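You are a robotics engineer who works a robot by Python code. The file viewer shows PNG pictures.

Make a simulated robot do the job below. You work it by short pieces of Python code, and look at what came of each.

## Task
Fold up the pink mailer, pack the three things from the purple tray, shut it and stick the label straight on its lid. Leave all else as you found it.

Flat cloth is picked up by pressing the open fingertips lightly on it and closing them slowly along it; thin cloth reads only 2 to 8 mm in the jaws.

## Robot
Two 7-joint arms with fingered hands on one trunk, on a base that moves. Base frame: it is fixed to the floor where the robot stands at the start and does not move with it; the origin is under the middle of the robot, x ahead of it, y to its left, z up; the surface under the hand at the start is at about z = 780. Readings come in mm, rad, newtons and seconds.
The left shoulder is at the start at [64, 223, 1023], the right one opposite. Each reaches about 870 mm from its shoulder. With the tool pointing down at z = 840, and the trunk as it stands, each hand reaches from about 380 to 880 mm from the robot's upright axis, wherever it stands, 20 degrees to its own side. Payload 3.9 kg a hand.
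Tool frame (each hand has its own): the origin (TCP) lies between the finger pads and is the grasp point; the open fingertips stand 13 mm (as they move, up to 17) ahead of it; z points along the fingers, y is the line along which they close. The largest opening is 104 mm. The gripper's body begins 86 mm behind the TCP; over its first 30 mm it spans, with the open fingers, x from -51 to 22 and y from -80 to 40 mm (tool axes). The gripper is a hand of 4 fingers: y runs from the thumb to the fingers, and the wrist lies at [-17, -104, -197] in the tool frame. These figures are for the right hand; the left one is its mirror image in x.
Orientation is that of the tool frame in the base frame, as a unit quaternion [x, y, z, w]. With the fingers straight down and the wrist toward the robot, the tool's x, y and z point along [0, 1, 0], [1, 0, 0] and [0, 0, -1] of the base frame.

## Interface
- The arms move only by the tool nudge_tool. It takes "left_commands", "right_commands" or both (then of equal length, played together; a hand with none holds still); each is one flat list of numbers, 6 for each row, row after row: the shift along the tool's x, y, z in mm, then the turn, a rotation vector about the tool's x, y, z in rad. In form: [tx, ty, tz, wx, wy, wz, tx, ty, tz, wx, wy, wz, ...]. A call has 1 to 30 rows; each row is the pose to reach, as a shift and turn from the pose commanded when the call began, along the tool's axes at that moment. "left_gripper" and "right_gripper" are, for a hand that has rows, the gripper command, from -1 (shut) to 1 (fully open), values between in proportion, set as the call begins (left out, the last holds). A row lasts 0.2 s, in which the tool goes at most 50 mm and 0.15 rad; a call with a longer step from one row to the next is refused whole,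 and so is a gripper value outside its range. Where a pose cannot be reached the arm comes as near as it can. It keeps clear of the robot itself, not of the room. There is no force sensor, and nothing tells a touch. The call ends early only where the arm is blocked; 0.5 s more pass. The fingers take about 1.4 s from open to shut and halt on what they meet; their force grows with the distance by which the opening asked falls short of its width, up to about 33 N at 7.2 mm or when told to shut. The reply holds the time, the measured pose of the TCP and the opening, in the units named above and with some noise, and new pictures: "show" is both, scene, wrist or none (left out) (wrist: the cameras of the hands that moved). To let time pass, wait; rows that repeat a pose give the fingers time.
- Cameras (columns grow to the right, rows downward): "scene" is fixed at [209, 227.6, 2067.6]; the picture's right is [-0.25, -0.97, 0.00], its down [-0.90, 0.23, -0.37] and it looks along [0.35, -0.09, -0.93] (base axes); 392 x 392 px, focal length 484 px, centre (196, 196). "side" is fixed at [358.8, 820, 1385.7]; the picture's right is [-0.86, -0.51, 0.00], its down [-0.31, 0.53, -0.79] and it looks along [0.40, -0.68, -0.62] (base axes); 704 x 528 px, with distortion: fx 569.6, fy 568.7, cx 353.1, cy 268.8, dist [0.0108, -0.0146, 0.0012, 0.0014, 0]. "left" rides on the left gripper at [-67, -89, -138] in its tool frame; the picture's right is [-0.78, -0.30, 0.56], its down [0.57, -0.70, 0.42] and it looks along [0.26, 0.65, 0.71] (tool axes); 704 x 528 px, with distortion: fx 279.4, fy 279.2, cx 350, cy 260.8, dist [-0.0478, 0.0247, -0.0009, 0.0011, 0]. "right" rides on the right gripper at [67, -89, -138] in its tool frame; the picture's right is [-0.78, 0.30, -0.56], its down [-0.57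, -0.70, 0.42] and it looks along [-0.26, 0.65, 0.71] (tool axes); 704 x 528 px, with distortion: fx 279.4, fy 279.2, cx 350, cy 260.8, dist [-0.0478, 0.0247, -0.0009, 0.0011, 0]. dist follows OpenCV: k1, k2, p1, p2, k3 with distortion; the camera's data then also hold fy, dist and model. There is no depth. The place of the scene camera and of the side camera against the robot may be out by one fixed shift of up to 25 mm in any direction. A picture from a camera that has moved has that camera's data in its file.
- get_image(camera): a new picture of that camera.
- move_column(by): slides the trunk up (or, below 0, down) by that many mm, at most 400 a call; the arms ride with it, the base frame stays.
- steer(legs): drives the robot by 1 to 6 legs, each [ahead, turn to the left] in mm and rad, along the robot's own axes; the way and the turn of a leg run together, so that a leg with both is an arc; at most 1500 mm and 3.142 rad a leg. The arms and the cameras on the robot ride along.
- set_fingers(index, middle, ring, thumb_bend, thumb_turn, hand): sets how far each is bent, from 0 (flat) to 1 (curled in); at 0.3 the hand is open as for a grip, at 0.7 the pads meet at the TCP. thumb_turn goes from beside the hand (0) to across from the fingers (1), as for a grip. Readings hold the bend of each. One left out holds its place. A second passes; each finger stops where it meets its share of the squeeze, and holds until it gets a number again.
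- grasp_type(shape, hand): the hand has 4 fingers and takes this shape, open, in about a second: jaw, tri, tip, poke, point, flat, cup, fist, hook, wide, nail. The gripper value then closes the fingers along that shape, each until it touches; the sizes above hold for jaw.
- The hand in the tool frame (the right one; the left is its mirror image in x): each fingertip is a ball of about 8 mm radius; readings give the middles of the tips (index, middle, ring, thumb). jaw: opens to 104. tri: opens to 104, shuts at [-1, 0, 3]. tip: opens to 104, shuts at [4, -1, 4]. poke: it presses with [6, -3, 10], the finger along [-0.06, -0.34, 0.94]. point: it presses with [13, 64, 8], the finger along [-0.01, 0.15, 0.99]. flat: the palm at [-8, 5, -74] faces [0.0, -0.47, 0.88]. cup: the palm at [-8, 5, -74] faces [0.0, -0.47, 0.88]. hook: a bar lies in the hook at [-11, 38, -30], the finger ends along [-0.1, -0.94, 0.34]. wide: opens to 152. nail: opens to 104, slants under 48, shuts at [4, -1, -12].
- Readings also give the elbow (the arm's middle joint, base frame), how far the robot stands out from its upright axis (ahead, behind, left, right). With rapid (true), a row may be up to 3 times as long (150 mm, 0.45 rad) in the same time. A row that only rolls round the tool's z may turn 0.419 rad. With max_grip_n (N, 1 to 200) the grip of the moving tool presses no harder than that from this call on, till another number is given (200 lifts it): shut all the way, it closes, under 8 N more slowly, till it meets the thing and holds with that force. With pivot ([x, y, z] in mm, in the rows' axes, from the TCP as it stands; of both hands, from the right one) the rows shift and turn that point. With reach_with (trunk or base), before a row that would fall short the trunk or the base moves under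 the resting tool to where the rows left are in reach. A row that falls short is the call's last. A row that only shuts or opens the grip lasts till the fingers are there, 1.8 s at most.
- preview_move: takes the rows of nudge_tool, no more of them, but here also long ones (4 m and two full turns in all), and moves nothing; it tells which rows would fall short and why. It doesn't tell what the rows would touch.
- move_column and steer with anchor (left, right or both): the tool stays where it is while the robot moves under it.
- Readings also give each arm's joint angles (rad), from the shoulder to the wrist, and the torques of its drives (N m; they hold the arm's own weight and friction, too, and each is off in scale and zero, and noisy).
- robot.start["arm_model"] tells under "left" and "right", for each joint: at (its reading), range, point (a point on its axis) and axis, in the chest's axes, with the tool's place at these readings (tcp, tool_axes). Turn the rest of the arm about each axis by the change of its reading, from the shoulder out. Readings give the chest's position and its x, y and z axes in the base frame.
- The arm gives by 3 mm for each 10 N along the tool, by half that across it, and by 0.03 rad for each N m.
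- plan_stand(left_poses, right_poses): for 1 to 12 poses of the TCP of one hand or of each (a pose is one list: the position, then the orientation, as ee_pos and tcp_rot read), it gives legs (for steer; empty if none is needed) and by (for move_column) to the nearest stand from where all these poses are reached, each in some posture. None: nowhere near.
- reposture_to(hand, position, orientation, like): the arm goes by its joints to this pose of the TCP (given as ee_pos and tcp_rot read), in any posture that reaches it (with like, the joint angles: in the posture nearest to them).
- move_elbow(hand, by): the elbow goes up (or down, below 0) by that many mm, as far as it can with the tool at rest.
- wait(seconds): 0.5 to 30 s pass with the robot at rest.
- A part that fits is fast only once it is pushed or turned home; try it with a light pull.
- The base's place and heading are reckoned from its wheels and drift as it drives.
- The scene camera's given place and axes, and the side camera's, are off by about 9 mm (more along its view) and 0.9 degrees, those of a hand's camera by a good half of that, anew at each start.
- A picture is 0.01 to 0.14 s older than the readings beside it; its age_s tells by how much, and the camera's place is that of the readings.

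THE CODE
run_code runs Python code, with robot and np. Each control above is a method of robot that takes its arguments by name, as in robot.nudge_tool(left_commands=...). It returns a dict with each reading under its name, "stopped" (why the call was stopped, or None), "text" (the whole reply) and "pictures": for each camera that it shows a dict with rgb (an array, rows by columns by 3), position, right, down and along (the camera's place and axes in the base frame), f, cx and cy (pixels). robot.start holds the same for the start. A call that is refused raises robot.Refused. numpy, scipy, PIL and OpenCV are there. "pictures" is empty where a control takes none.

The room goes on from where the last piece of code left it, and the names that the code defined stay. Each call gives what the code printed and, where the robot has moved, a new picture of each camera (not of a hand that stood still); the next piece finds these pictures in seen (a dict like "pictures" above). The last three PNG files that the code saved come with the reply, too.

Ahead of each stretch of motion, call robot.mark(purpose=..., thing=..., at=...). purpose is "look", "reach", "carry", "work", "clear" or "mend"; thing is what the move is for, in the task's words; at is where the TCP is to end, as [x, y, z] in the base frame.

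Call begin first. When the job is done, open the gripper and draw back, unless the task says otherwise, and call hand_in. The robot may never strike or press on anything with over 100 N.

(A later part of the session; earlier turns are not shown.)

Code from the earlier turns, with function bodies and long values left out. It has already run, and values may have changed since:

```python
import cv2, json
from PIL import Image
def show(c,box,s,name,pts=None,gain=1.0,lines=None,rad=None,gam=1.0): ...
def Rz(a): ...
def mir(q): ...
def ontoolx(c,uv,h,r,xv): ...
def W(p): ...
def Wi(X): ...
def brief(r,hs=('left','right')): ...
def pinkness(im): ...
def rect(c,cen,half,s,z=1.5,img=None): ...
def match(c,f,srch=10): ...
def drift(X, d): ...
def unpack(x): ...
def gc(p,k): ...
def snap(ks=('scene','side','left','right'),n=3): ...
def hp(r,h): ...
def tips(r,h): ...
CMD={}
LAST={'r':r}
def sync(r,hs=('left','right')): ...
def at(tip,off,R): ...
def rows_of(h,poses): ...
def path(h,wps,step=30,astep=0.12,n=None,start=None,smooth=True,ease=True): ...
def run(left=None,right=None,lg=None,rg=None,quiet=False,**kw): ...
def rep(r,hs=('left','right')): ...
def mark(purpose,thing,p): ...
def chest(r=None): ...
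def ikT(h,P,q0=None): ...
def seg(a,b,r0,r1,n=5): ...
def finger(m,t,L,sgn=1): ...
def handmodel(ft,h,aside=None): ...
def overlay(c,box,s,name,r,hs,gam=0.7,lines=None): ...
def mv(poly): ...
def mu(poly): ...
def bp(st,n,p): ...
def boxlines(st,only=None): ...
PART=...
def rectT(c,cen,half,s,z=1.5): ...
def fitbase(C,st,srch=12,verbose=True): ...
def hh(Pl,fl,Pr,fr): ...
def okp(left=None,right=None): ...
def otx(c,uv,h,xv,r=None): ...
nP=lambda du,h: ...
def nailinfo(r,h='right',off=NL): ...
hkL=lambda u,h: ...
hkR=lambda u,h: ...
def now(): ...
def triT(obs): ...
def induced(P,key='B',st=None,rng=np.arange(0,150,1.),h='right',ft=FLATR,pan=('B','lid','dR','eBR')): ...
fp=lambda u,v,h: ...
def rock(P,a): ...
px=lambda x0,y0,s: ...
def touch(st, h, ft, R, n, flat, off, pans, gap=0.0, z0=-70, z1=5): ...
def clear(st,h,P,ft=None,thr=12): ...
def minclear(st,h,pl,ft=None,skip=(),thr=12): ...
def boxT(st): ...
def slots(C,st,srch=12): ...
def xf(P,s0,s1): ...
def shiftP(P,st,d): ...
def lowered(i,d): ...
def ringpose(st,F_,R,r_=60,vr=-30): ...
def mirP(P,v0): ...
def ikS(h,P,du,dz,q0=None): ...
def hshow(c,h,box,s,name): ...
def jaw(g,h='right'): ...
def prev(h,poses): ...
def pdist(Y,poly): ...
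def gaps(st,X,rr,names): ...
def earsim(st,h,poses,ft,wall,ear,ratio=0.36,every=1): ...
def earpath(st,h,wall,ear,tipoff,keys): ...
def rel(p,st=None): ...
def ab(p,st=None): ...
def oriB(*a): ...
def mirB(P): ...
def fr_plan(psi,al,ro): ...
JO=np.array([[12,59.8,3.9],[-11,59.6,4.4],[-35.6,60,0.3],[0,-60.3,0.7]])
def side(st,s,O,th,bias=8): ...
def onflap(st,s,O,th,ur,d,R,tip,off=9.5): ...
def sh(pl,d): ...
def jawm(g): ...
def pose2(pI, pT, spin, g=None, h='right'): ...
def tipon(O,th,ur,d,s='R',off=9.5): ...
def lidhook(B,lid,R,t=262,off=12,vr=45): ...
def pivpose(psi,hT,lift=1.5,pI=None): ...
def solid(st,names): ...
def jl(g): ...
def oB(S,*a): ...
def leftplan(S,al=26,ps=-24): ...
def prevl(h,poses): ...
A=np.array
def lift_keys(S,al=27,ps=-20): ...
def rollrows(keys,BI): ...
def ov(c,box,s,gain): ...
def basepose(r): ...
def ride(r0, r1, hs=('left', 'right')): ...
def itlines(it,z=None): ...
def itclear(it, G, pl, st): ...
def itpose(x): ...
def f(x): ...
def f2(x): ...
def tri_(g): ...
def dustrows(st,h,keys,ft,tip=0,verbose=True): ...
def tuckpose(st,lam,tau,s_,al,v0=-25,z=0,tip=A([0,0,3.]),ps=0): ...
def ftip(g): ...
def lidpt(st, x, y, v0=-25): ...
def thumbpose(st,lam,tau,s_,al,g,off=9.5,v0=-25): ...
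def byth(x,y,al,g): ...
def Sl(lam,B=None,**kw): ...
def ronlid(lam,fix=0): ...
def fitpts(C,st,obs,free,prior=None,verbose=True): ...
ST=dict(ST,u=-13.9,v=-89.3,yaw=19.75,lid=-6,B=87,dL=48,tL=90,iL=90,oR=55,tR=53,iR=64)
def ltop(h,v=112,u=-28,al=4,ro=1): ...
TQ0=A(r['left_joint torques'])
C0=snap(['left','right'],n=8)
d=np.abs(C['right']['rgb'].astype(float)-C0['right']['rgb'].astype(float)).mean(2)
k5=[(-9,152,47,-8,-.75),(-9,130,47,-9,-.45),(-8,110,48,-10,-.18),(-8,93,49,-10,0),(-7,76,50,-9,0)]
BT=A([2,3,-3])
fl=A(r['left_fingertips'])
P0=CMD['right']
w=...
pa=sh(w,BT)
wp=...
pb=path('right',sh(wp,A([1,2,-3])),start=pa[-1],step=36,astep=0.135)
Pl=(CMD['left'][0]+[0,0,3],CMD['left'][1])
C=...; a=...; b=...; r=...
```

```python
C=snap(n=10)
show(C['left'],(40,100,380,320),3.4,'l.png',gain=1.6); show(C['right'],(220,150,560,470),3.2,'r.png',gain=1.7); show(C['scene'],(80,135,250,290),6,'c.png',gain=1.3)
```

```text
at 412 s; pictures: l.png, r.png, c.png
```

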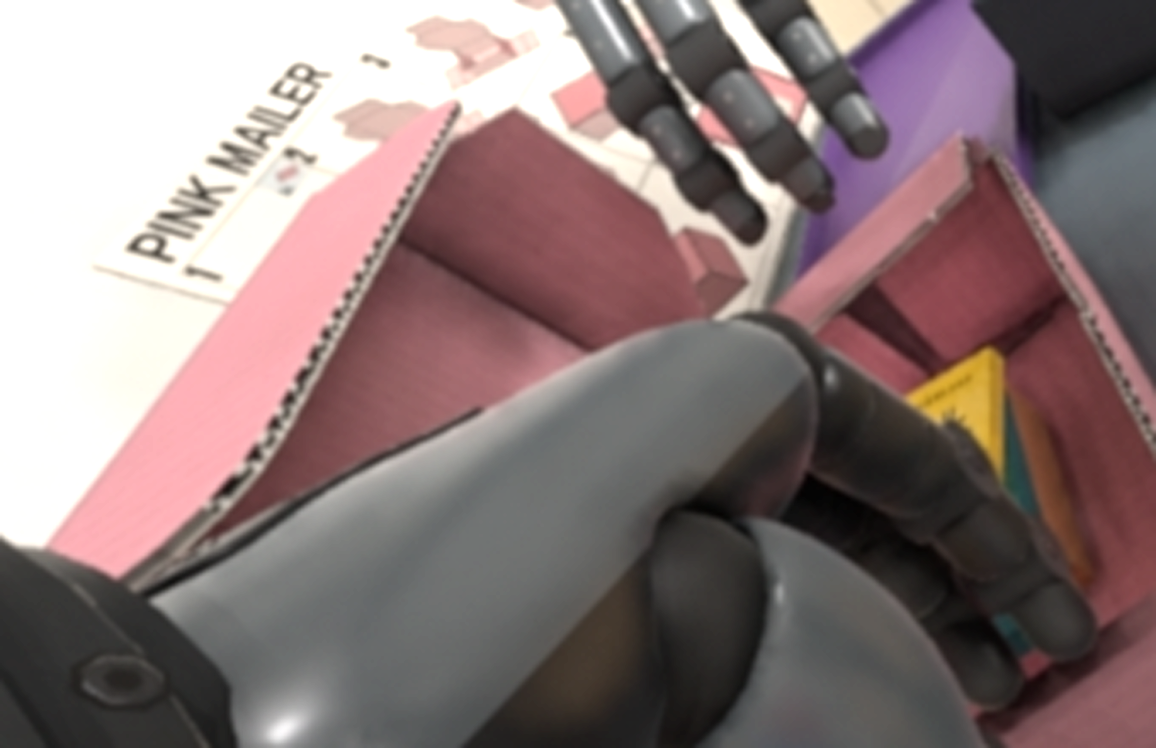

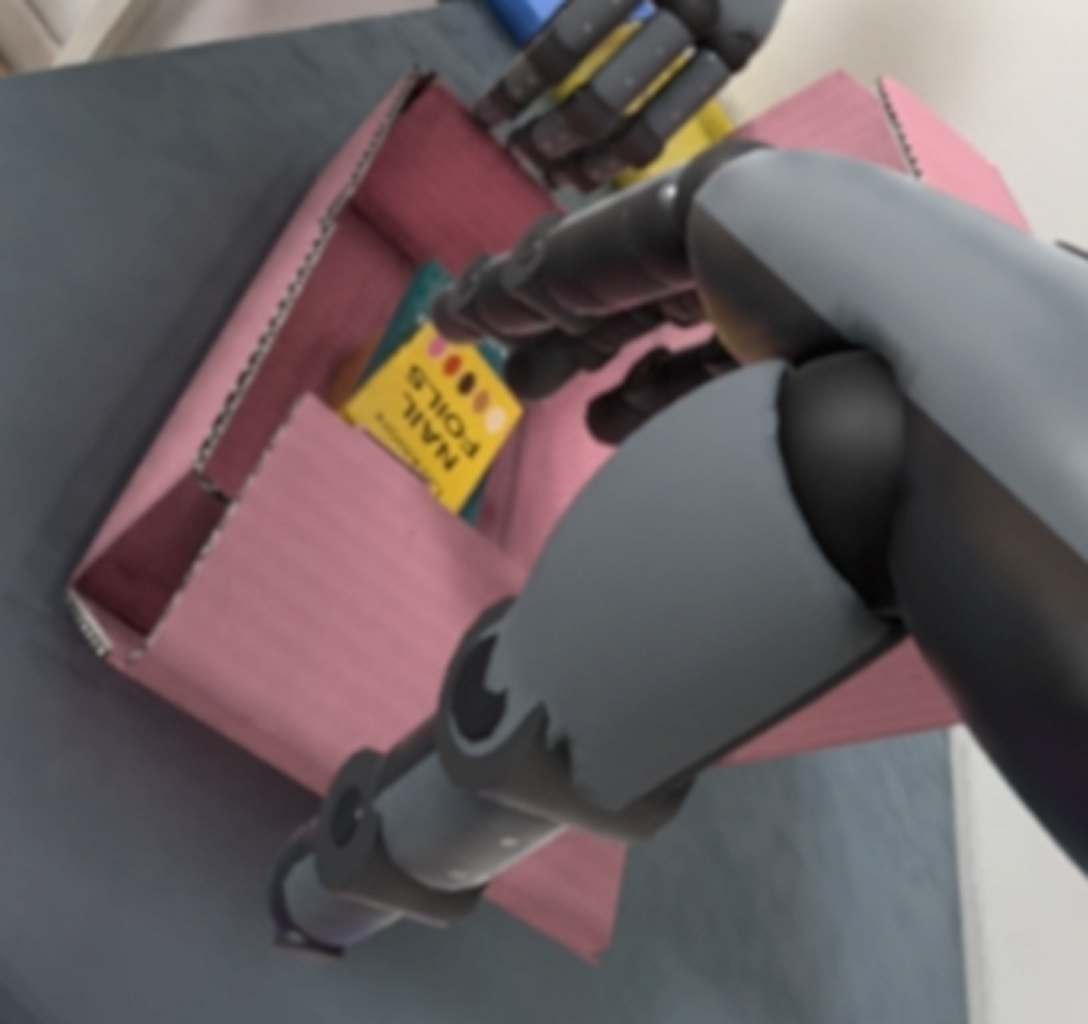

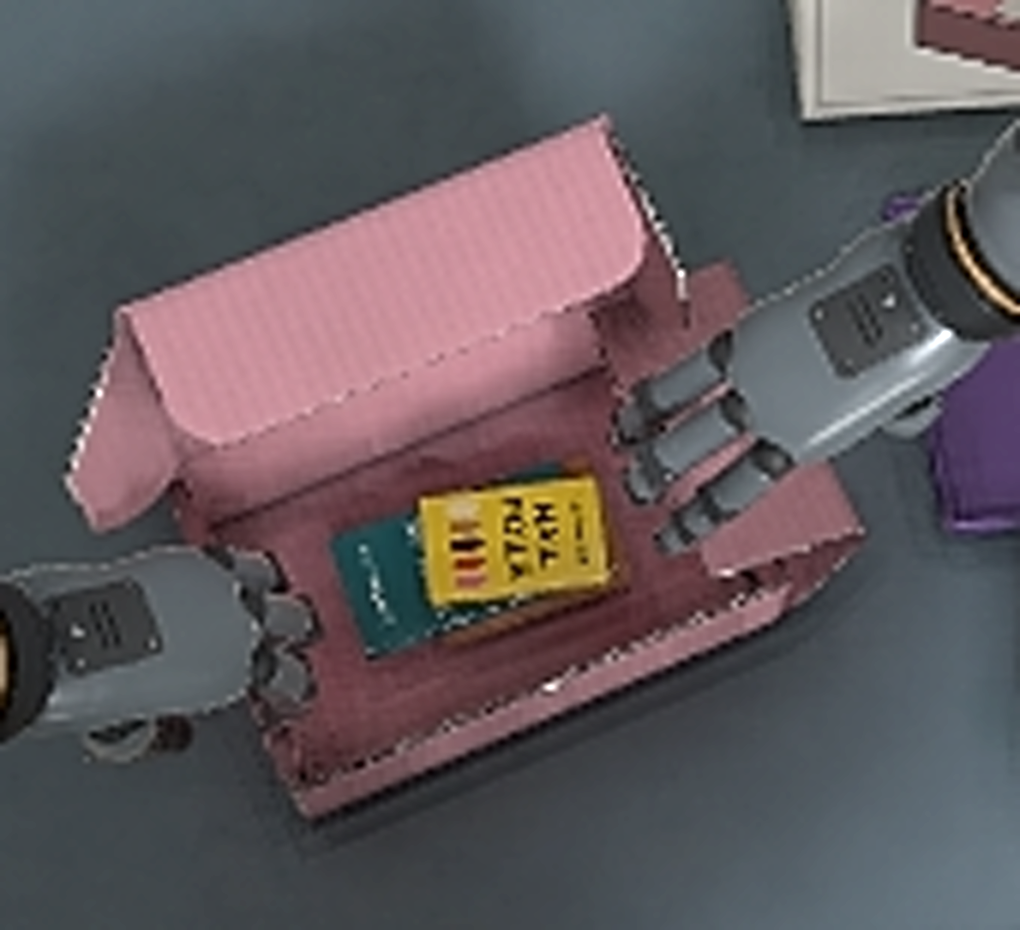

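```python
L_=px(40,100,3.4); R_=px(220,150,3.2); S_=px(80,135,6)
obs=[('left','tuck',(356,-92),L_(458,104)),('left','dR',(263,-171.5),L_(517,108)),('left','dR',(210,-171.5),L_(660,212)),('left','iR',(-68.5,-270),L_(972,183)),('left','iR',(-72,-199,-1.5),L_(963,136)),('left','F',(-147,-115),L_(997,157)),
('right','iR',(-68.5,-270),R_(307,393)),('right','oR',(-76,-192),R_(105,655)),('right','oR',(76,-192),R_(600,960)),('right','oR',(-76,-118),R_(70,590)),('right','F',(-147,-115),R_(200,465)),('right','F',(-147,115),R_(417,72)),('right','dL',(263,171.5),R_(840,70)),('right','tuck',(356,92),R_(883,77)),('right','iR',(-72,-199,-1.5),R_(140,650)),
('scene','lid',(292,107),S_(120,310)),('scene','lid',(292,-107),S_(607,117)),('scene','tuck',(359,84),S_(218,445)),('scene','tuck',(359,-84),S_(622,285)),('scene','dL',(263,171.5),S_(68,475)),('scene','iR',(-68.5,-270),S_(712,577)),('scene','oR',(-76,-192),S_(865,532)),('scene','oR',(76,-192),S_(730,262)),('scene','F',(-74,115),S_(310,820))]
S1=fitpts(C,dict(ST,tuck=110),obs,['u','v','yaw','lid','tuck','dR','dL','F','oR','tR','iR'],prior={'F':3,'tR':8})
print('tip',rel(bp(S1,'iR',(0,-270)),S1),'fold',rel(bp(S1,'iR',(0,-199)),S1),rel(bp(S1,'oR',(0,-192)),S1))
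show(C['left'],(40,100,380,320),3.4,'l.png',gain=1.6,lines=boxlines(S1,['tuck','dR','iR','oR','lid']))
```

```text
{'u': -14.0, 'v': -87.0, 'yaw': 19.4, 'lid': -1.9, 'tuck': 105.5, 'dR': 91.1, 'dL': 46.3, 'F': 84.6, 'oR': 57.3, 'tR': 52.3, 'iR': 59.9} res [0.8 2.4 0.1 1.4 1.9 2.7 0.5 0.5 1.6 2.  0.2 2.4 1.4 1.5 2.4 0.5 0.1 2.7 0.3 0.9 0.5 1.5 1.1 1.1]
tip [ -0.  -85.8  81.9] fold [  -0.  -155.6   68.9] [  -0.  -158.    62.3]
at 412 s; pictures: l.png
```

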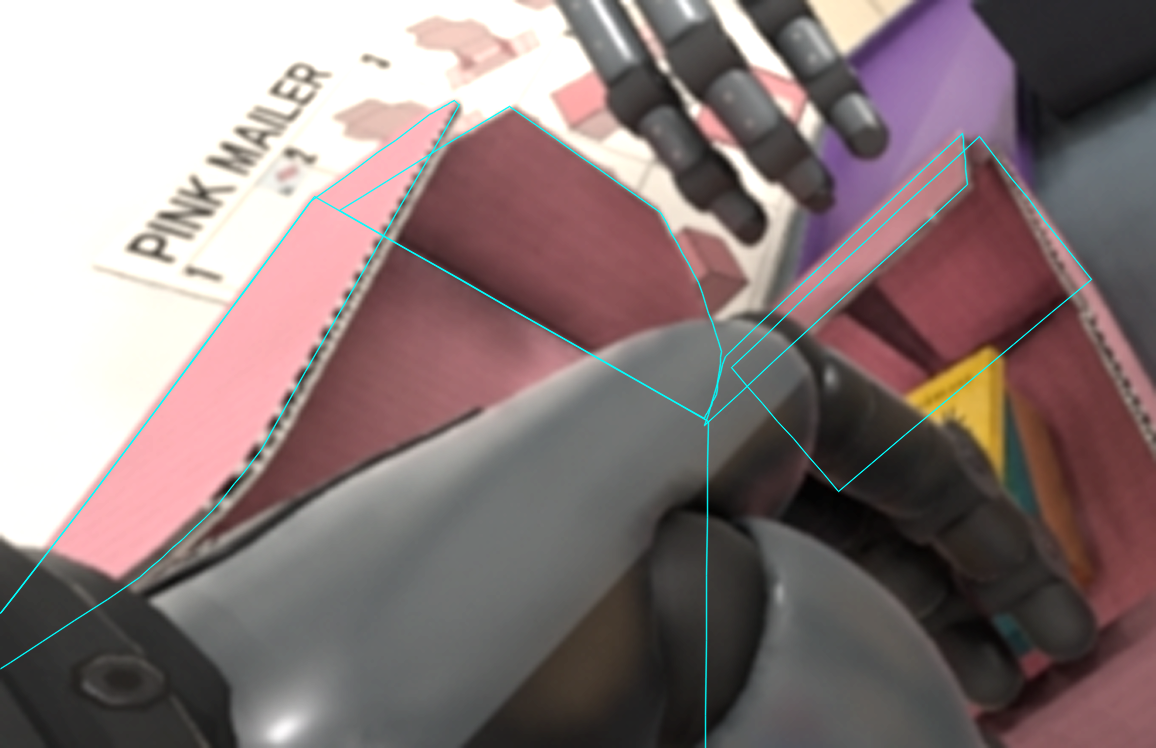

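```python
ST=dict(S1)
Sr=fitpts(C,ST,[o for o in obs if o[0]=='right'],['u','v','yaw','oR','iR'],prior={'yaw':0.5,'oR':3,'iR':3})
ITB={'brown':(A([-1.5,-17,16.]),-4,A([29,44.5,14.7])),'teal':(A([-1,9.5,37.]),-4.7,A([29,54,6.5])),'yellow':(A([-6.8,-13.8,47.5]),-17.6,A([25.2,40.2,4.1]))}
def itclear(h,P,ft,dv=0):
    S_,rr=handmodel(ft,h); X=P[0]+S_@P[1].T; X=(X-[ST['u'],ST['v'],0])@Rz(ST['yaw']); out={}
    for n,(c,y,hs) in ITB.items():
        Y=(X-c-[0,dv,0])@Rz(y); d=np.linalg.norm(np.maximum(np.abs(Y)-hs,0),axis=1)-rr; out[n]=(round(float(d.min()),1),PART[d.argmin()])
    return out
def itl(dv=0): return [A([ab(c+[0,dv,0]+Rz(y)@(hs*[a,b,1])) for a,b in ((1,1),(1,-1),(-1,-1),(-1,1),(1,1))]) for c,y,hs in ITB.values()]
show(C['right'],(290,220,430,340),7,'r.png',gain=1.7,lines=itl())
def rmid(u,v,h,al,ro=-4,g=1): return at(ab((u,v,h)),jawm(g)[1],oriB(90,al,ro))
for al in (6,0,-6,-12):
    for v,dv in ((-74,0),(-46,25)):
        P=rmid(-15,v,21,al); print(al,v,itclear('right',P,JO,dv),{k:x[:2] for k,x in clear(ST,'right',P,JO,12).items()})
```

```text
{'u': -13.7, 'v': -87.5, 'yaw': 19.4, 'oR': 57.6, 'iR': 59.3} res [0.4 0.6 1.7 1.8 0.5 2.2 1.1 1.5 2.4]
6 -74 {'brown': (3.6, 'r11'), 'teal': (20.7, 'r11'), 'yellow': (11.6, 'r10')} {'base': (10.0, 'i11'), 'eFR': (-0.1, 'i2'), 'oR': (8.9, 't3'), 'tR': (6.0, 't2'), 'iR': (-10.4, 'i2'), 'table': (4.5, 't10'), 'ptray': (6.0, 't10')}
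6 -46 {'brown': (0.6, 'r11'), 'teal': (17.7, 'r11'), 'yellow': (9.1, 'r10')} {'base': (10.0, 'i11'), 'oR': (-11.6, 't4'), 'tR': (-11.2, 't3'), 'iR': (-13.2, 't3'), 'table': (4.5, 't10')}
0 -74 {'brown': (3.2, 'r11'), 'teal': (20.3, 'r11'), 'yellow': (9.8, 'm7')} {'base': (10.0, 'i11'), 'eFR': (6.8, 'i2'), 'oR': (10.3, 't3'), 'tR': (6.9, 't3'), 'iR': (-10.1, 'r3'), 'ptray': (9.1, 't10')}
0 -46 {'brown': (0.2, 'r11'), 'teal': (17.3, 'r11'), 'yellow': (7.0, 'm8')} {'base': (10.0, 'i11'), 'oR': (-10.4, 't6'), 'tR': (-10.3, 't4'), 'iR': (-12.0, 't4'), 'dR': (11.4, 'palm')}
-6 -74 {'brown': (2.8, 'r11'), 'teal': (17.6, 'm8'), 'yellow': (6.3, 'm7')} {'base': (10.0, 'i11'), 'oR': (11.4, 't6'), 'tR': (9.0, 't4'), 'iR': (-10.1, 'r3')}
-6 -46 {'brown': (-0.2, 'r11'), 'teal': (14.6, 'm8'), 'yellow': (3.6, 'm7')} {'base': (10.0, 'i11'), 'oR': (-8.0, 't7'), 'tR': (-7.8, 't7'), 'iR': (-10.4, 't6'), 'dR': (7.3, 'palm')}
-12 -74 {'brown': (2.5, 'r11'), 'teal': (14.8, 'm8'), 'yellow': (2.8, 'm7')} {'base': (10.0, 'i11'), 'oR': (11.8, 't7'), 'tR': (9.7, 't6'), 'iR': (-7.5, 'i2'), 'dR': (9.0, 'palm')}
-12 -46 {'brown': (-0.5, 'r11'), 'teal': (11.8, 'm8'), 'yellow': (0.1, 'm7')} {'base': (10.0, 'i11'), 'oR': (-7.0, 't9'), 'tR': (-7.6, 't8'), 'iR': (-7.9, 't7'), 'dR': (8.4, 'flange')}
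at 412 s; pictures: r.png
```

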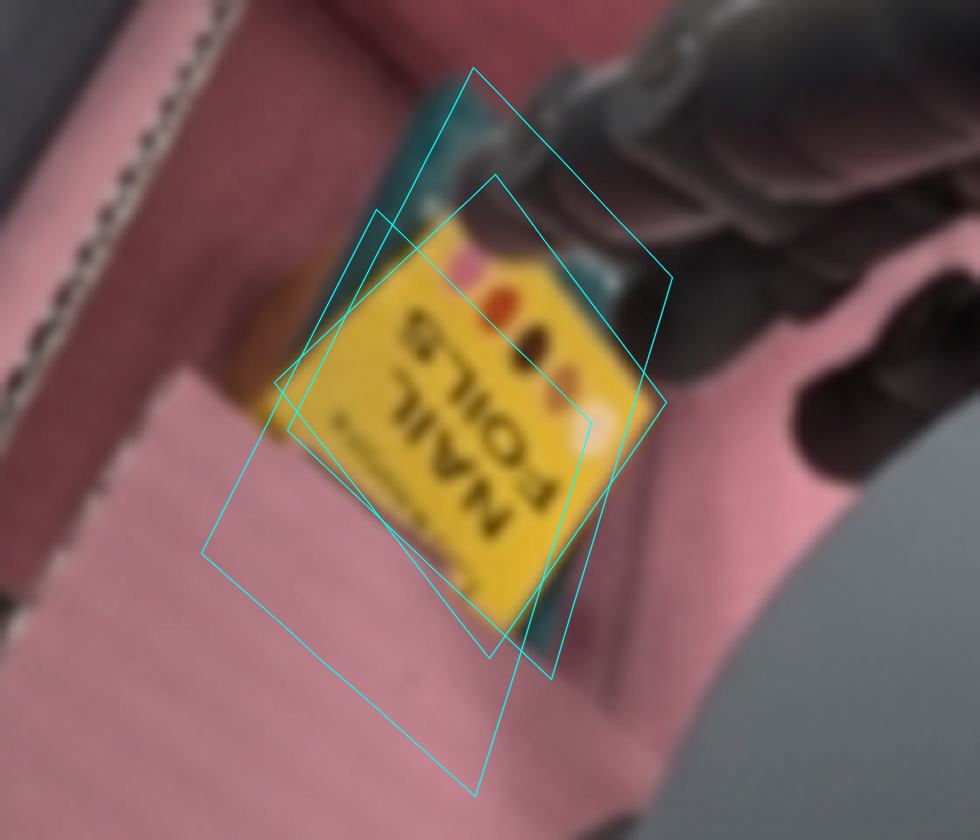

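```python
ST=dict(ST,u=-13.8,v=-87.4,yaw=19.4)
ITB['yellow']=(A([-9,-14.5,47.5]),-17.6,A([25.2,40.2,4.1]))
q0=A(LAST['r']['right_joint angles'])
for al in (-18,-22,-26):
    for v,h,dv in ((-70,62,0),(-73,42,0),(-74,24,0),(-46,24,25)):
        P=rmid(-17,v,h,al,-3); q,e,ea,J,mg=ikT('right',P,q0)
        print(al,v,h,itclear('right',P,JO,dv),{k:x[:2] for k,x in clear(ST,'right',P,JO,14).items()},np.degrees(q).round(),round(mg))
```

```text
-18 -70 62 {'brown': (24.4, 'm11'), 'teal': (24.2, 'm11'), 'yellow': (9.7, 'r11')} {'iR': (5.9, 'i8'), 'dR': (10.0, 'palm')} [  76.   49. -107.   74.  -56.   46.   92.] 40
-18 -73 42 {'brown': (8.6, 'm11'), 'teal': (18.2, 'r11'), 'yellow': (3.6, 'r10')} {'iR': (0.7, 'i5'), 'dR': (7.2, 'palm')} [  74.   47. -107.   71.  -56.   45.   90.] 40
-18 -74 24 {'brown': (2.1, 'm10'), 'teal': (12.7, 'm8'), 'yellow': (-0.3, 'm7')} {'base': (13.3, 'i11'), 'tR': (12.5, 't8'), 'iR': (-2.3, 'i3'), 'dR': (7.1, 'palm')} [  72.   45. -107.   68.  -55.   44.   89.] 40
-18 -46 24 {'brown': (-0.8, 'm10'), 'teal': (9.8, 'm8'), 'yellow': (-2.4, 'm7')} {'base': (13.3, 'i11'), 'oR': (-6.4, 't10'), 'tR': (-8.0, 't10'), 'iR': (-7.9, 't9'), 'tuck': (12.1, 'flange'), 'dR': (2.4, 'flange')} [  74.   43. -109.   70.  -55.   42.   92.] 38
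-22 -70 62 {'brown': (24.4, 'm11'), 'teal': (24.3, 'm11'), 'yellow': (9.5, 'r11')} {'iR': (7.4, 'i9'), 'dR': (11.7, 'palm')} [  79.   48. -108.   75.  -61.   46.   98.] 39
-22 -73 42 {'brown': (8.7, 'm11'), 'teal': (17.7, 'm9'), 'yellow': (2.8, 'r10')} {'iR': (3.6, 'i5'), 'dR': (9.4, 'palm')} [  77.   46. -109.   72.  -60.   45.   97.] 38
-22 -74 24 {'brown': (1.6, 'm10'), 'teal': (10.7, 'm7'), 'yellow': (-2.6, 'm7')} {'base': (13.3, 'i11'), 'tR': (13.6, 't8'), 'iR': (1.9, 'i3'), 'dR': (7.7, 'palm')} [  75.   44. -109.   70.  -60.   44.   95.] 38
-22 -46 24 {'brown': (-1.4, 'm10'), 'teal': (8.0, 'm8'), 'yellow': (-4.4, 'm7')} {'base': (13.3, 'i11'), 'oR': (0.3, 't10'), 'tR': (-5.8, 't10'), 'iR': (-7.0, 't10'), 'tuck': (6.9, 'flange'), 'dR': (2.3, 'flange')} [  77.   41. -111.   71.  -60.   42.   99.] 36
-26 -70 62 {'brown': (24.4, 'm11'), 'teal': (24.2, 'r11'), 'yellow': (9.3, 'r11')} {'iR': (8.6, 'i9')} [  81.   46. -110.   76.  -65.   46.  104.] 37
-26 -73 42 {'brown': (8.7, 'm11'), 'teal': (16.5, 'm9'), 'yellow': (2.1, 'r10')} {'iR': (6.5, 'i5'), 'dR': (11.3, 'flange')} [  79.   45. -110.   74.  -65.   45.  103.] 37
-26 -74 24 {'brown': (1.0, 'm10'), 'teal': (8.3, 'm7'), 'yellow': (-4.9, 'm7')} {'base': (13.3, 'i11'), 'iR': (6.0, 'i3'), 'tuck': (12.8, 'flange'), 'dR': (4.7, 'flange')} [  77.   43. -110.   71.  -65.   44.  102.] 37
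-26 -46 24 {'brown': (-2.0, 'm10'), 'teal': (6.1, 'm7'), 'yellow': (-6.1, 'm7')} {'base': (13.3, 'i11'), 'oR': (8.4, 't10'), 'tR': (2.5, 't10'), 'iR': (-0.3, 't10'), 'tuck': (3.2, 'flange'), 'dR': (5.0, 'flange')} [  80.   40. -112.   72.  -64.   43.  105.] 35
at 412 s; pictures: none, as the robot has not moved
```

```python
BR=A([1.5,3,-1.5])
wp=[rmid(-24,-66,92,-10,-7),rmid(-19,-71,58,-21,-6),rmid(-17,-73.5,38,-22,-6),rmid(-17,-74,22,-22,-6)]
pa=path('right',sh(wp,BR),step=22,astep=0.12); print(len(pa))
for P in pa: Q=(P[0]-BR,P[1]); print(rel(Q[0]+Q[1]@JO[1]),min(v[0] for v in itclear('right',Q,JO).values()),{k:x[:2] for k,x in clear(ST,'right',Q,JO,14).items()})
pb=path('right',sh([rmid(-17,-47,22,-22,-6)],BR),start=pa[-1],n=5)
print({k:x[:2] for k,x in clear(ST,'right',(pb[-1][0]-BR,pb[-1][1]),JO,14).items()})
if okp(right=pa+pb):
    mark('mend','packed things: fingertips down beside the stack',pa[-1][0])
    r=run(right=pa); print(rel(tips(r,'right')))
    C=snap(['left','right','scene'],n=4)
    a=show(C['left'],(220,110,420,330),4,None,gain=1.6); b=show(C['right'],(180,180,400,400),4,None,gain=1.8)
    Image.fromarray(np.hstack([a,b])).save('w.png')
```

```text
8
[-32.1 -68.5 120.3] 63.1 {}
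[-29.3 -66.3 112.3] 54.6 {}
[-26.1 -65.4 100.9] 43.1 {}
[-23.1 -66.8  86.6] 29.7 {'iR': (11.5, 'i11')}
[-20.3 -69.6  67.7] 14.5 {'iR': (6.7, 'i9')}
[-17.9 -72.2  49.6] 3.2 {'iR': (4.3, 'i7')}
[-16.9 -73.8  34.1] 1.9 {'iR': (2.6, 'i4')}
[-17.  -74.1  21.6] -3.3 {'base': (10.1, 'i11'), 'tR': (11.5, 't8'), 'iR': (1.8, 'i3'), 'table': (13.1, 'i11')}
{'base': (10.1, 'i11'), 'oR': (-2.5, 't10'), 'tR': (-8.0, 't10'), 'iR': (-6.6, 't10'), 'dR': (11.2, 'flange'), 'table': (13.1, 'i11')}
right tcp [   0.6 -217.9   50.8] err [-0.6 -2.8  5.6] aerr [ 1.  -0.5  0.3] gap 103.5 q [  86.   42. -129.   76.  -37.   30.   84.] elb [-172. -411.  513.]
    tips [[-26.1, -169.9, 25.8], [-4.1, -163.6, 28.3], [17.5, -153.1, 32.9], [16.9, -271.5, 71.5]] bend [0.3, 0.31, 0.3, 0.34, 0.98]
[[ -39.   -73.7   25.8]
 [ -16.1  -75.2   28.3]
 [   7.7  -72.3   32.9]
 [ -32.1 -183.8   71.5]]
at 414 s; pictures: scene, right, side, w.png
```

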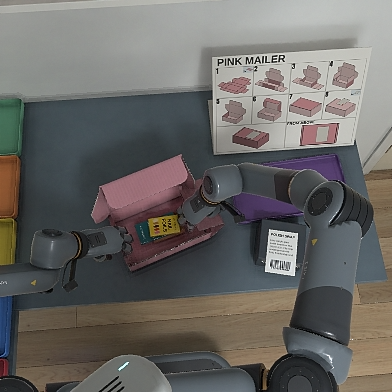

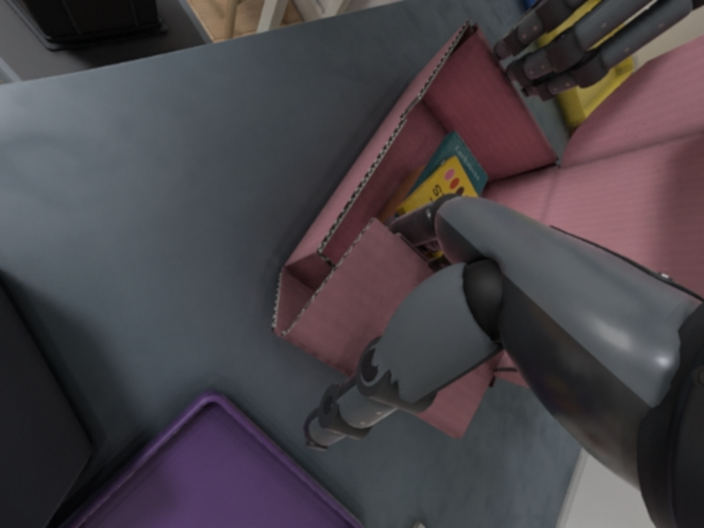

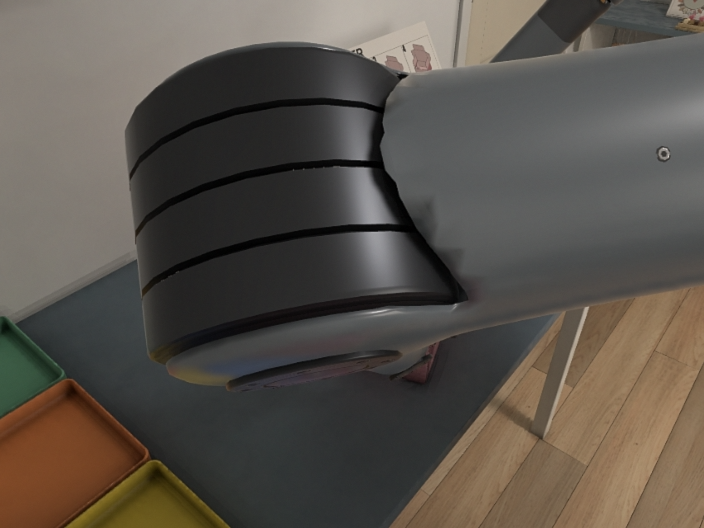

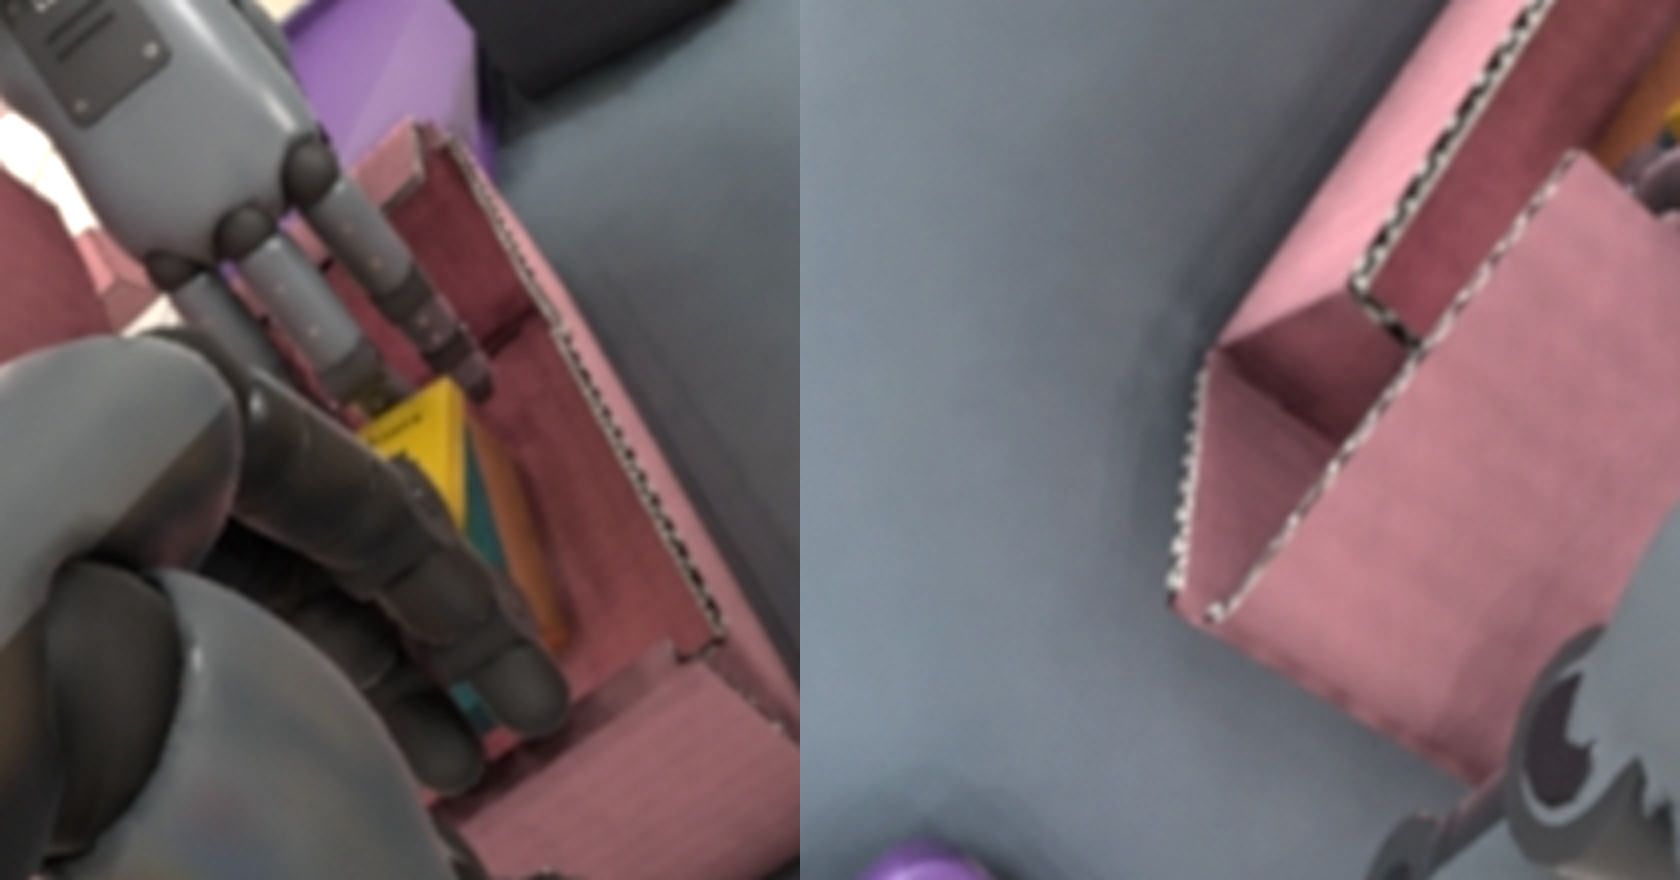

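```python
P0=CMD['right']; Ry=Rz(ST['yaw'])
pb=path('right',[(P0[0]+Ry@[0,3,2.2],P0[1]),(P0[0]+Ry@[0,27,2.2],P0[1])],n=6)
mark('mend','packed things: slide the stack clear of the right inner wall',pb[-1][0])
r=run(right=pb); print(rel(tips(r,'right')))
C=snap(['left','right','scene'],n=6)
a=show(C['left'],(220,110,420,330),4,None,gain=1.6); b=show(C['right'],(300,80,520,300),4,None,gain=1.8,lines=itl(26))
Image.fromarray(np.hstack([a,b])).save('w.png'); show(C['scene'],(110,190,230,280),8,'c.png',gain=1.4,lines=itl(26))
```

```text
right tcp [  -5.3 -192.4   52. ] err [ 2.5 -2.8  4.6] aerr [ 0.4 -0.5  0. ] gap 103.4 q [  88.   39. -130.   77.  -38.   28.   88.] elb [-164. -396.  517.]
    tips [[-31.7, -144.5, 26.5], [-10.7, -135.0, 26.0], [11.9, -127.8, 33.5], [11.1, -248.2, 75.2]] bend [0.3, 0.29, 0.3, 0.22, 0.98]
[[ -35.9  -47.9   26.5]
 [ -12.9  -46.    26. ]
 [  10.8  -46.7   33.5]
 [ -29.9 -160.    75.2]]
at 416 s; pictures: scene, right, side, w.png, c.png
```

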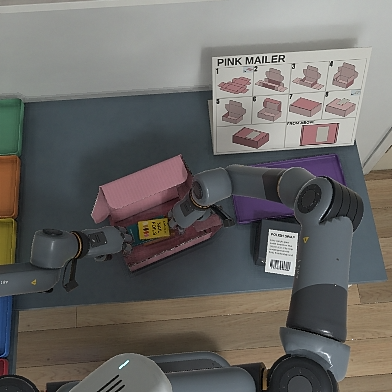

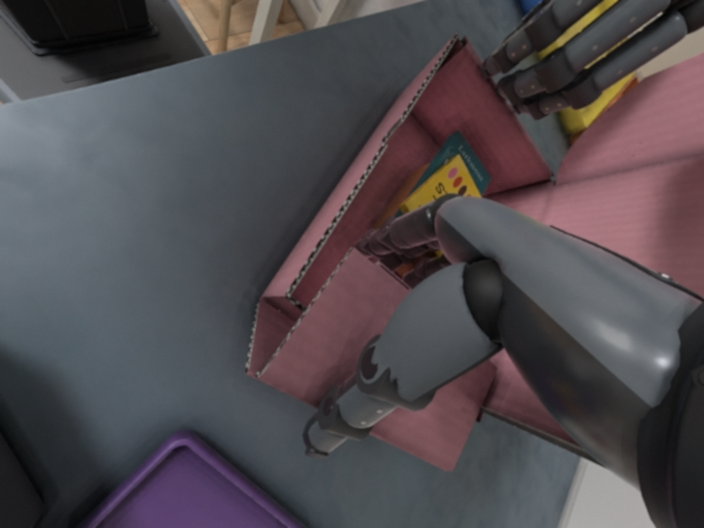

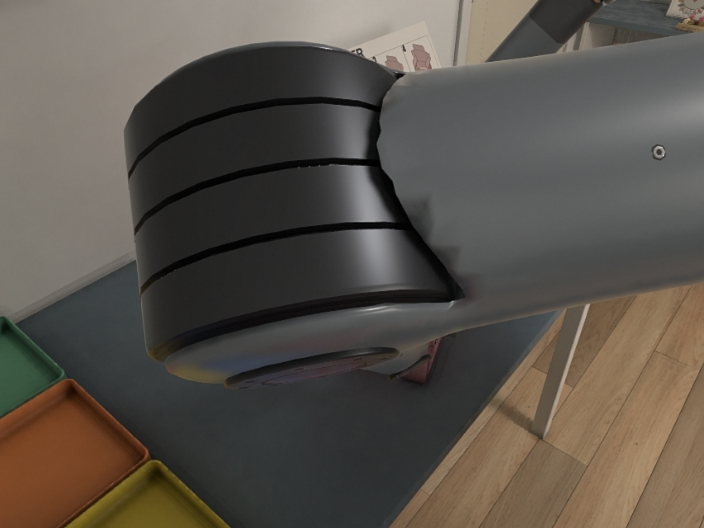

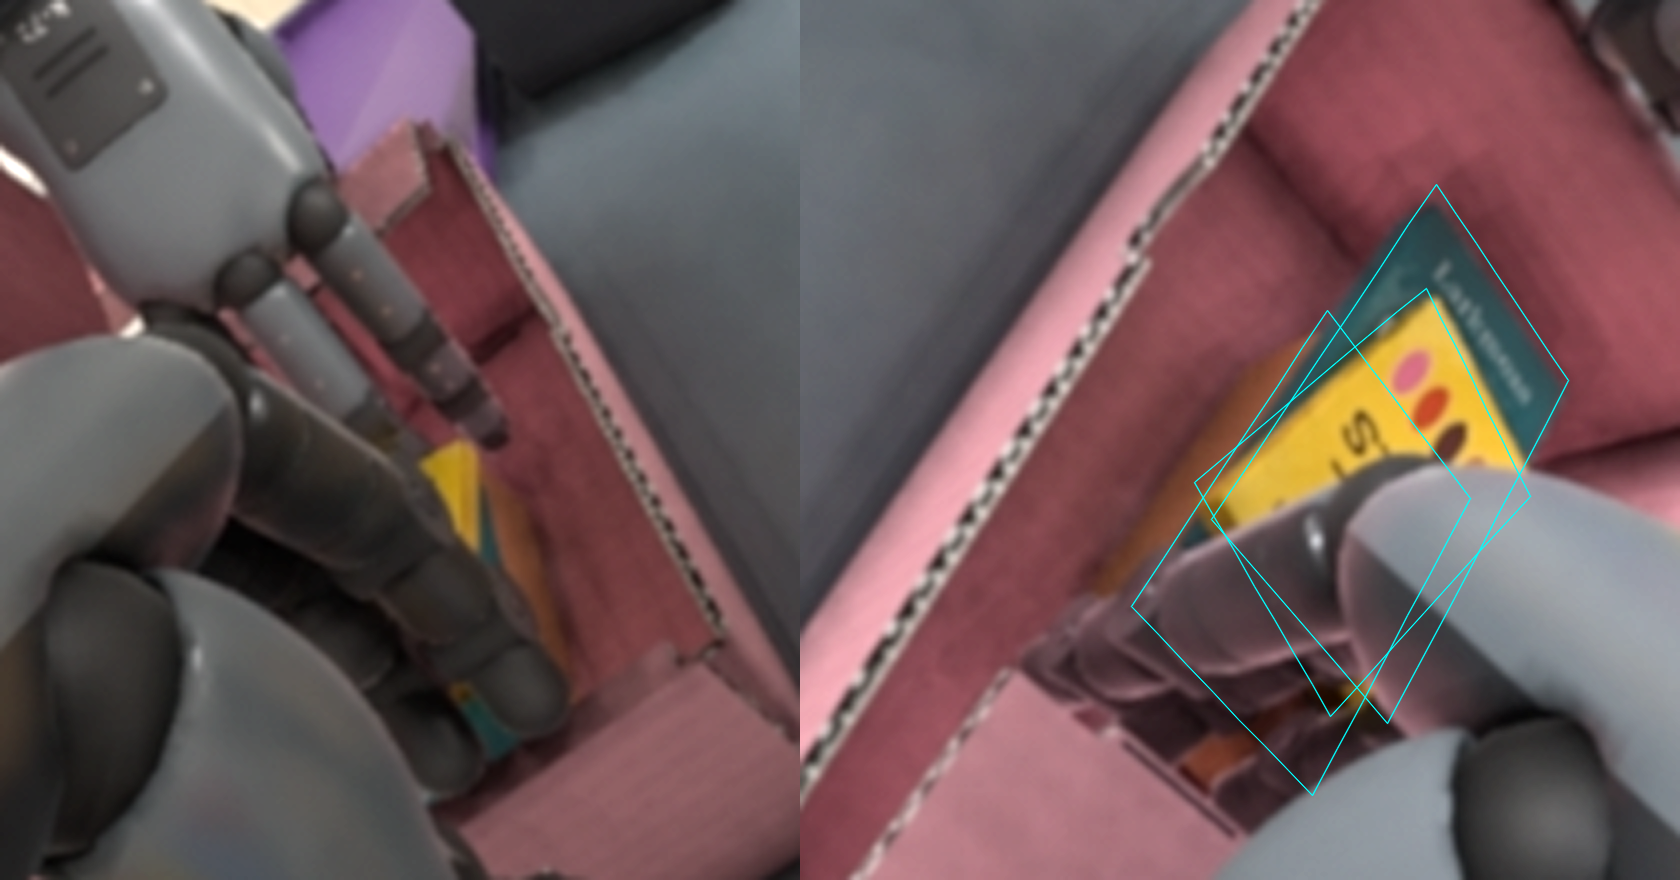

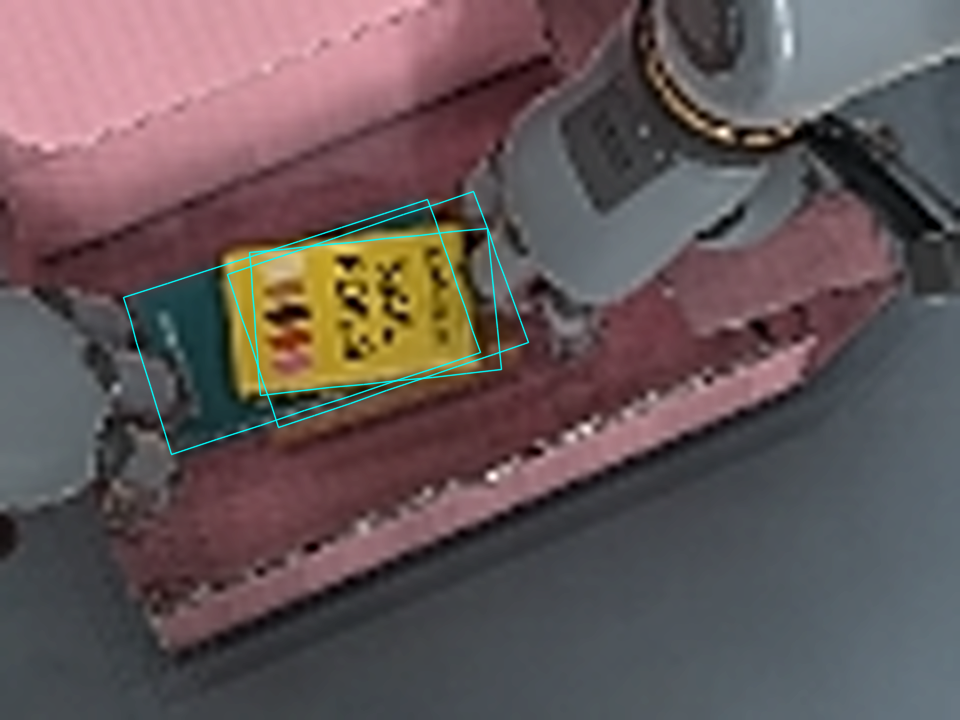

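```python
for n in ITB: ITB[n]=(ITB[n][0]+[0,26+(5 if n=='yellow' else 0),0],)+ITB[n][1:]
def sideR(O,th): T=th/2-3; return dict(ST,oR=O,tR=T,iR=th-T)
RO=-5
def rkey(O,th,d,al,g,ur=-20,off=10):
    S=sideR(O,th); P=at(bp(S,'iR',(ur,-(199+d),-off)),jawm(g)[1],oriB(90,al,RO)); return S,P
def info(k):
    S,P=rkey(*k); g=k[4]; T_=P[0]+P[1]@jawm(g)[3]; Ro,to=boxT(S)['oR']; tl=Ro.T@(T_-to)
    a=rel(bp(S,'iR',(0,-199))); b=rel(bp(S,'iR',(0,-273))); he=a[2]+(b[2]-a[2])*(-115-a[1])/(b[1]-a[1])
    q,e,ea,J,mg=ikT('right',P,A(LAST['r']['right_joint angles']))
    print(k,'mid',rel(P[0]+P[1]@jawm(g)[1]),'thumb s,off',round(-tl[1]-118),round(-tl[2]-9.5,1),'h@ear',round(he,1),'tip',b[1:],{n:v[:2] for n,v in clear(S,'right',P,jawm(g),12).items() if n not in ('eFR','eBR')},'mg',round(mg),round(e))
    return P
for k in [(57,112,54,34,.25),(62,113,53,33,.15),(70,110,52,31,.1),(80,105,50,28,.1),(87,102,48,27,.1),(90,108,48,24,.1),(90,120,47.5,20,0),(90,131,47,16,-.15)]: info(k)
```

```text
(57, 112, 54, 34, 0.25) mid [ -20.  -104.8   88.8] thumb s,off 68 12.9 h@ear 76.6 tip [-83.3  82.8] {'iR': (-1.3, 'i11')} mg 20 0
(62, 113, 53, 33, 0.15) mid [-20.  -97.8  86.2] thumb s,off 62 8.6 h@ear 74.7 tip [-76.   78.1] {'oR': (8.6, 't10'), 'tR': (11.4, 't9'), 'iR': (-1.3, 'i11')} mg 27 0
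(70, 110, 52, 31, 0.1) mid [-20.  -87.6  85.5] thumb s,off 57 5.7 h@ear 75.5 tip [-65.6  75.5] {'oR': (5.7, 't10'), 'tR': (11.2, 't9'), 'iR': (-1.3, 'i11'), 'dR': (11.7, 'r4')} mg 33 0
(80, 105, 50, 28, 0.1) mid [-20.  -75.7  83.9] thumb s,off 54 5.1 h@ear 77.3 tip [-52.7  71.8] {'oR': (5.1, 't10'), 'iR': (-1.2, 'i11'), 'dR': (10.9, 'r2')} mg 39 0
(87, 102, 48, 27, 0.1) mid [-20.  -67.9  81.2] thumb s,off 50 4.5 h@ear 78.5 tip [-43.8  67.3] {'oR': (4.5, 't10'), 'iR': (-1.2, 'i11'), 'dR': (10.6, 'palm')} mg 42 0
(90, 108, 48, 24, 0.1) mid [-20.  -63.8  73.1] thumb s,off 44 4.5 h@ear 79.2 tip [-42.2  55.5] {'oR': (4.5, 't10'), 'iR': (-1.1, 'i11'), 'dR': (7.9, 'palm')} mg 45 0
(90, 120, 47.5, 20, 0) mid [-20.  -66.   62.7] thumb s,off 40 3.6 h@ear 79.5 tip [-48.   40.8] {'oR': (3.6, 't10'), 'iR': (-1.0, 'i11'), 'dR': (7.7, 'palm')} mg 49 0
(90, 131, 47, 16, -0.15) mid [-20.  -69.8  53.9] thumb s,off 38 1.2 h@ear 80.0 tip [-55.9  28.7] {'oR': (1.2, 't10'), 'iR': (-0.8, 'i11'), 'dR': (9.3, 'palm')} mg 53 0
at 416 s; pictures: none, as the robot has not moved
```

```python
S0=sideR(57,112)
wp=[rmid(-15,-50,56,-18,-6),rmid(-17,-56,90,-4,-6,g=0.7),rmid(-19,-76,106,15,-5,g=0.4),rmid(-20,-101,96,32,-5,g=0.4)]
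BR=A([1.5,3,-2.5])
pa=path('right',sh(wp,BR),step=24,astep=0.125); print(len(pa))
for i,P in enumerate(pa):
    Q=(P[0]-BR,P[1]); g=max(0.4,1-0.2*(i+1)); f=jawm(g); print(i,rel(Q[0]+Q[1]@f[1]),rel(Q[0]+Q[1]@f[3]),min(v[0] for v in itclear('right',Q,f).values()),{k:x[:2] for k,x in clear(S0,'right',Q,f,14).items()})
print(prevl('right',pa))
```

```text
10
0 [-15.6 -54.   45.7] [ -30.7 -156.    84.4] 14.4 {'oR': (13.6, 't10'), 'tR': (7.3, 't10'), 'iR': (6.0, 't10')}
1 [-15.5 -59.7  62.6] [ -29.7 -153.9   92.7] 25.8 {'iR': (13.7, 't10')}
2 [-16.3 -63.9  79. ] [ -29.2 -150.8   97.2] 39.4 {}
3 [-17.  -63.7  90.3] [ -28.9 -152.3   98.3] 46.7 {}
4 [-17.9 -66.1  96.4] [ -28.7 -155.2   93.4] 52.9 {'dR': (13.0, 'palm')}
5 [-18.6 -71.4 102.2] [ -28.4 -159.5   88.3] 60.7 {'tR': (11.2, 't10'), 'iR': (10.4, 't10'), 'dR': (10.3, 'palm')}
6 [-19.2 -77.8 107. ] [ -28.1 -163.8   83. ] 68.5 {'oR': (13.2, 't10'), 'tR': (7.3, 't10'), 'iR': (6.9, 't10'), 'dR': (12.6, 'r2')}
7 [-19.6 -85.2 106. ] [ -27.8 -168.5   73.4] 73.0 {'oR': (7.1, 't10'), 'tR': (3.9, 't10'), 'iR': (4.7, 't10'), 'dR': (11.4, 'r4')}
8 [-19.8 -93.1 101.5] [ -27.4 -173.2   61.8] 75.9 {'oR': (5.7, 't10'), 'tR': (5.5, 't10'), 'iR': (8.9, 'i11'), 'dR': (10.0, 'r7')}
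9 [ -20. -101.   96.] [ -27.  -177.9   50.2] 79.3 {'oR': (13.4, 't10'), 'tR': (14.0, 't10'), 'iR': (5.1, 'i11'), 'dR': (13.9, 'r7')}
ok
at 416 s; pictures: scene, side
```

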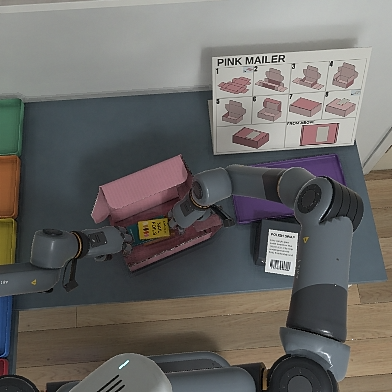

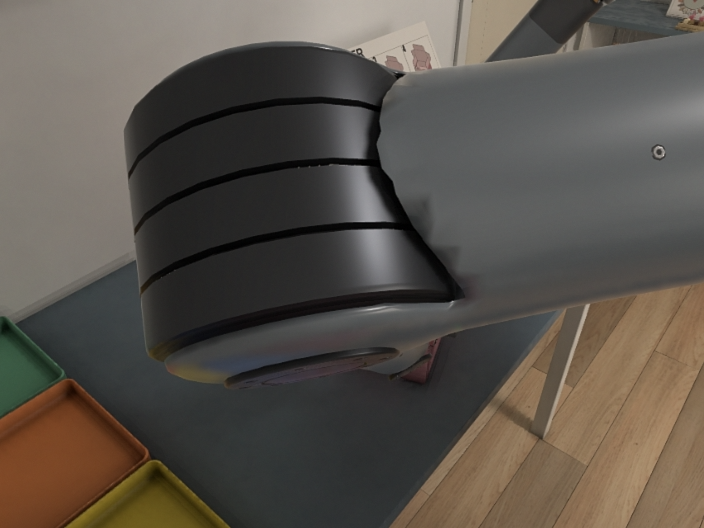

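```python
wp=[rmid(-15,-49,58,-18,-6),rmid(-18,-56,93,-4,-6,g=0.7),rmid(-21,-77,109,15,-5,g=0.5),rmid(-22,-100,96,32,-5,g=0.5)]
pa=path('right',sh(wp,BR),step=24,astep=0.125)
mark('mend','pink mailer: straddle the right wall',pa[-1][0])
r=run(right=pa,rg=0.5); print(rel(tips(r,'right')))
C=snap(['left','right','scene'],n=4)
a=show(C['left'],(220,110,420,330),4,None,gain=1.6,lines=boxlines(S0,['iR'])); b=show(C['right'],(170,170,430,430),3.385,None,gain=1.8,lines=boxlines(S0,['iR','oR']))
Image.fromarray(np.hstack([a,b[:880]])).save('w.png'); show(C['scene'],(110,190,230,280),8,'c.png',gain=1.4,lines=itl())
```

```text
right tcp [   5.5 -232.5   70.9] err [ 0.1 -4.1 -0.4] aerr [ 0.2 -0.1  0.2] gap 79.5 q [  55.   35. -104.   31.   -0.   87.   39.] elb [-214. -420.  369.]
    tips [[-20.4, -197.4, 91.1], [-0.6, -189.7, 93.3], [22.9, -184.9, 98.9], [20.6, -267.8, 43.6]] bend [0.4, 0.4, 0.4, 0.39, 0.99]
[[ -42.7 -101.6   91.1]
 [ -21.6 -100.9   93.3]
 [   2.2 -104.2   98.9]
 [ -27.5 -181.5   43.6]]
at 418 s; pictures: scene, right, side, w.png, c.png
```

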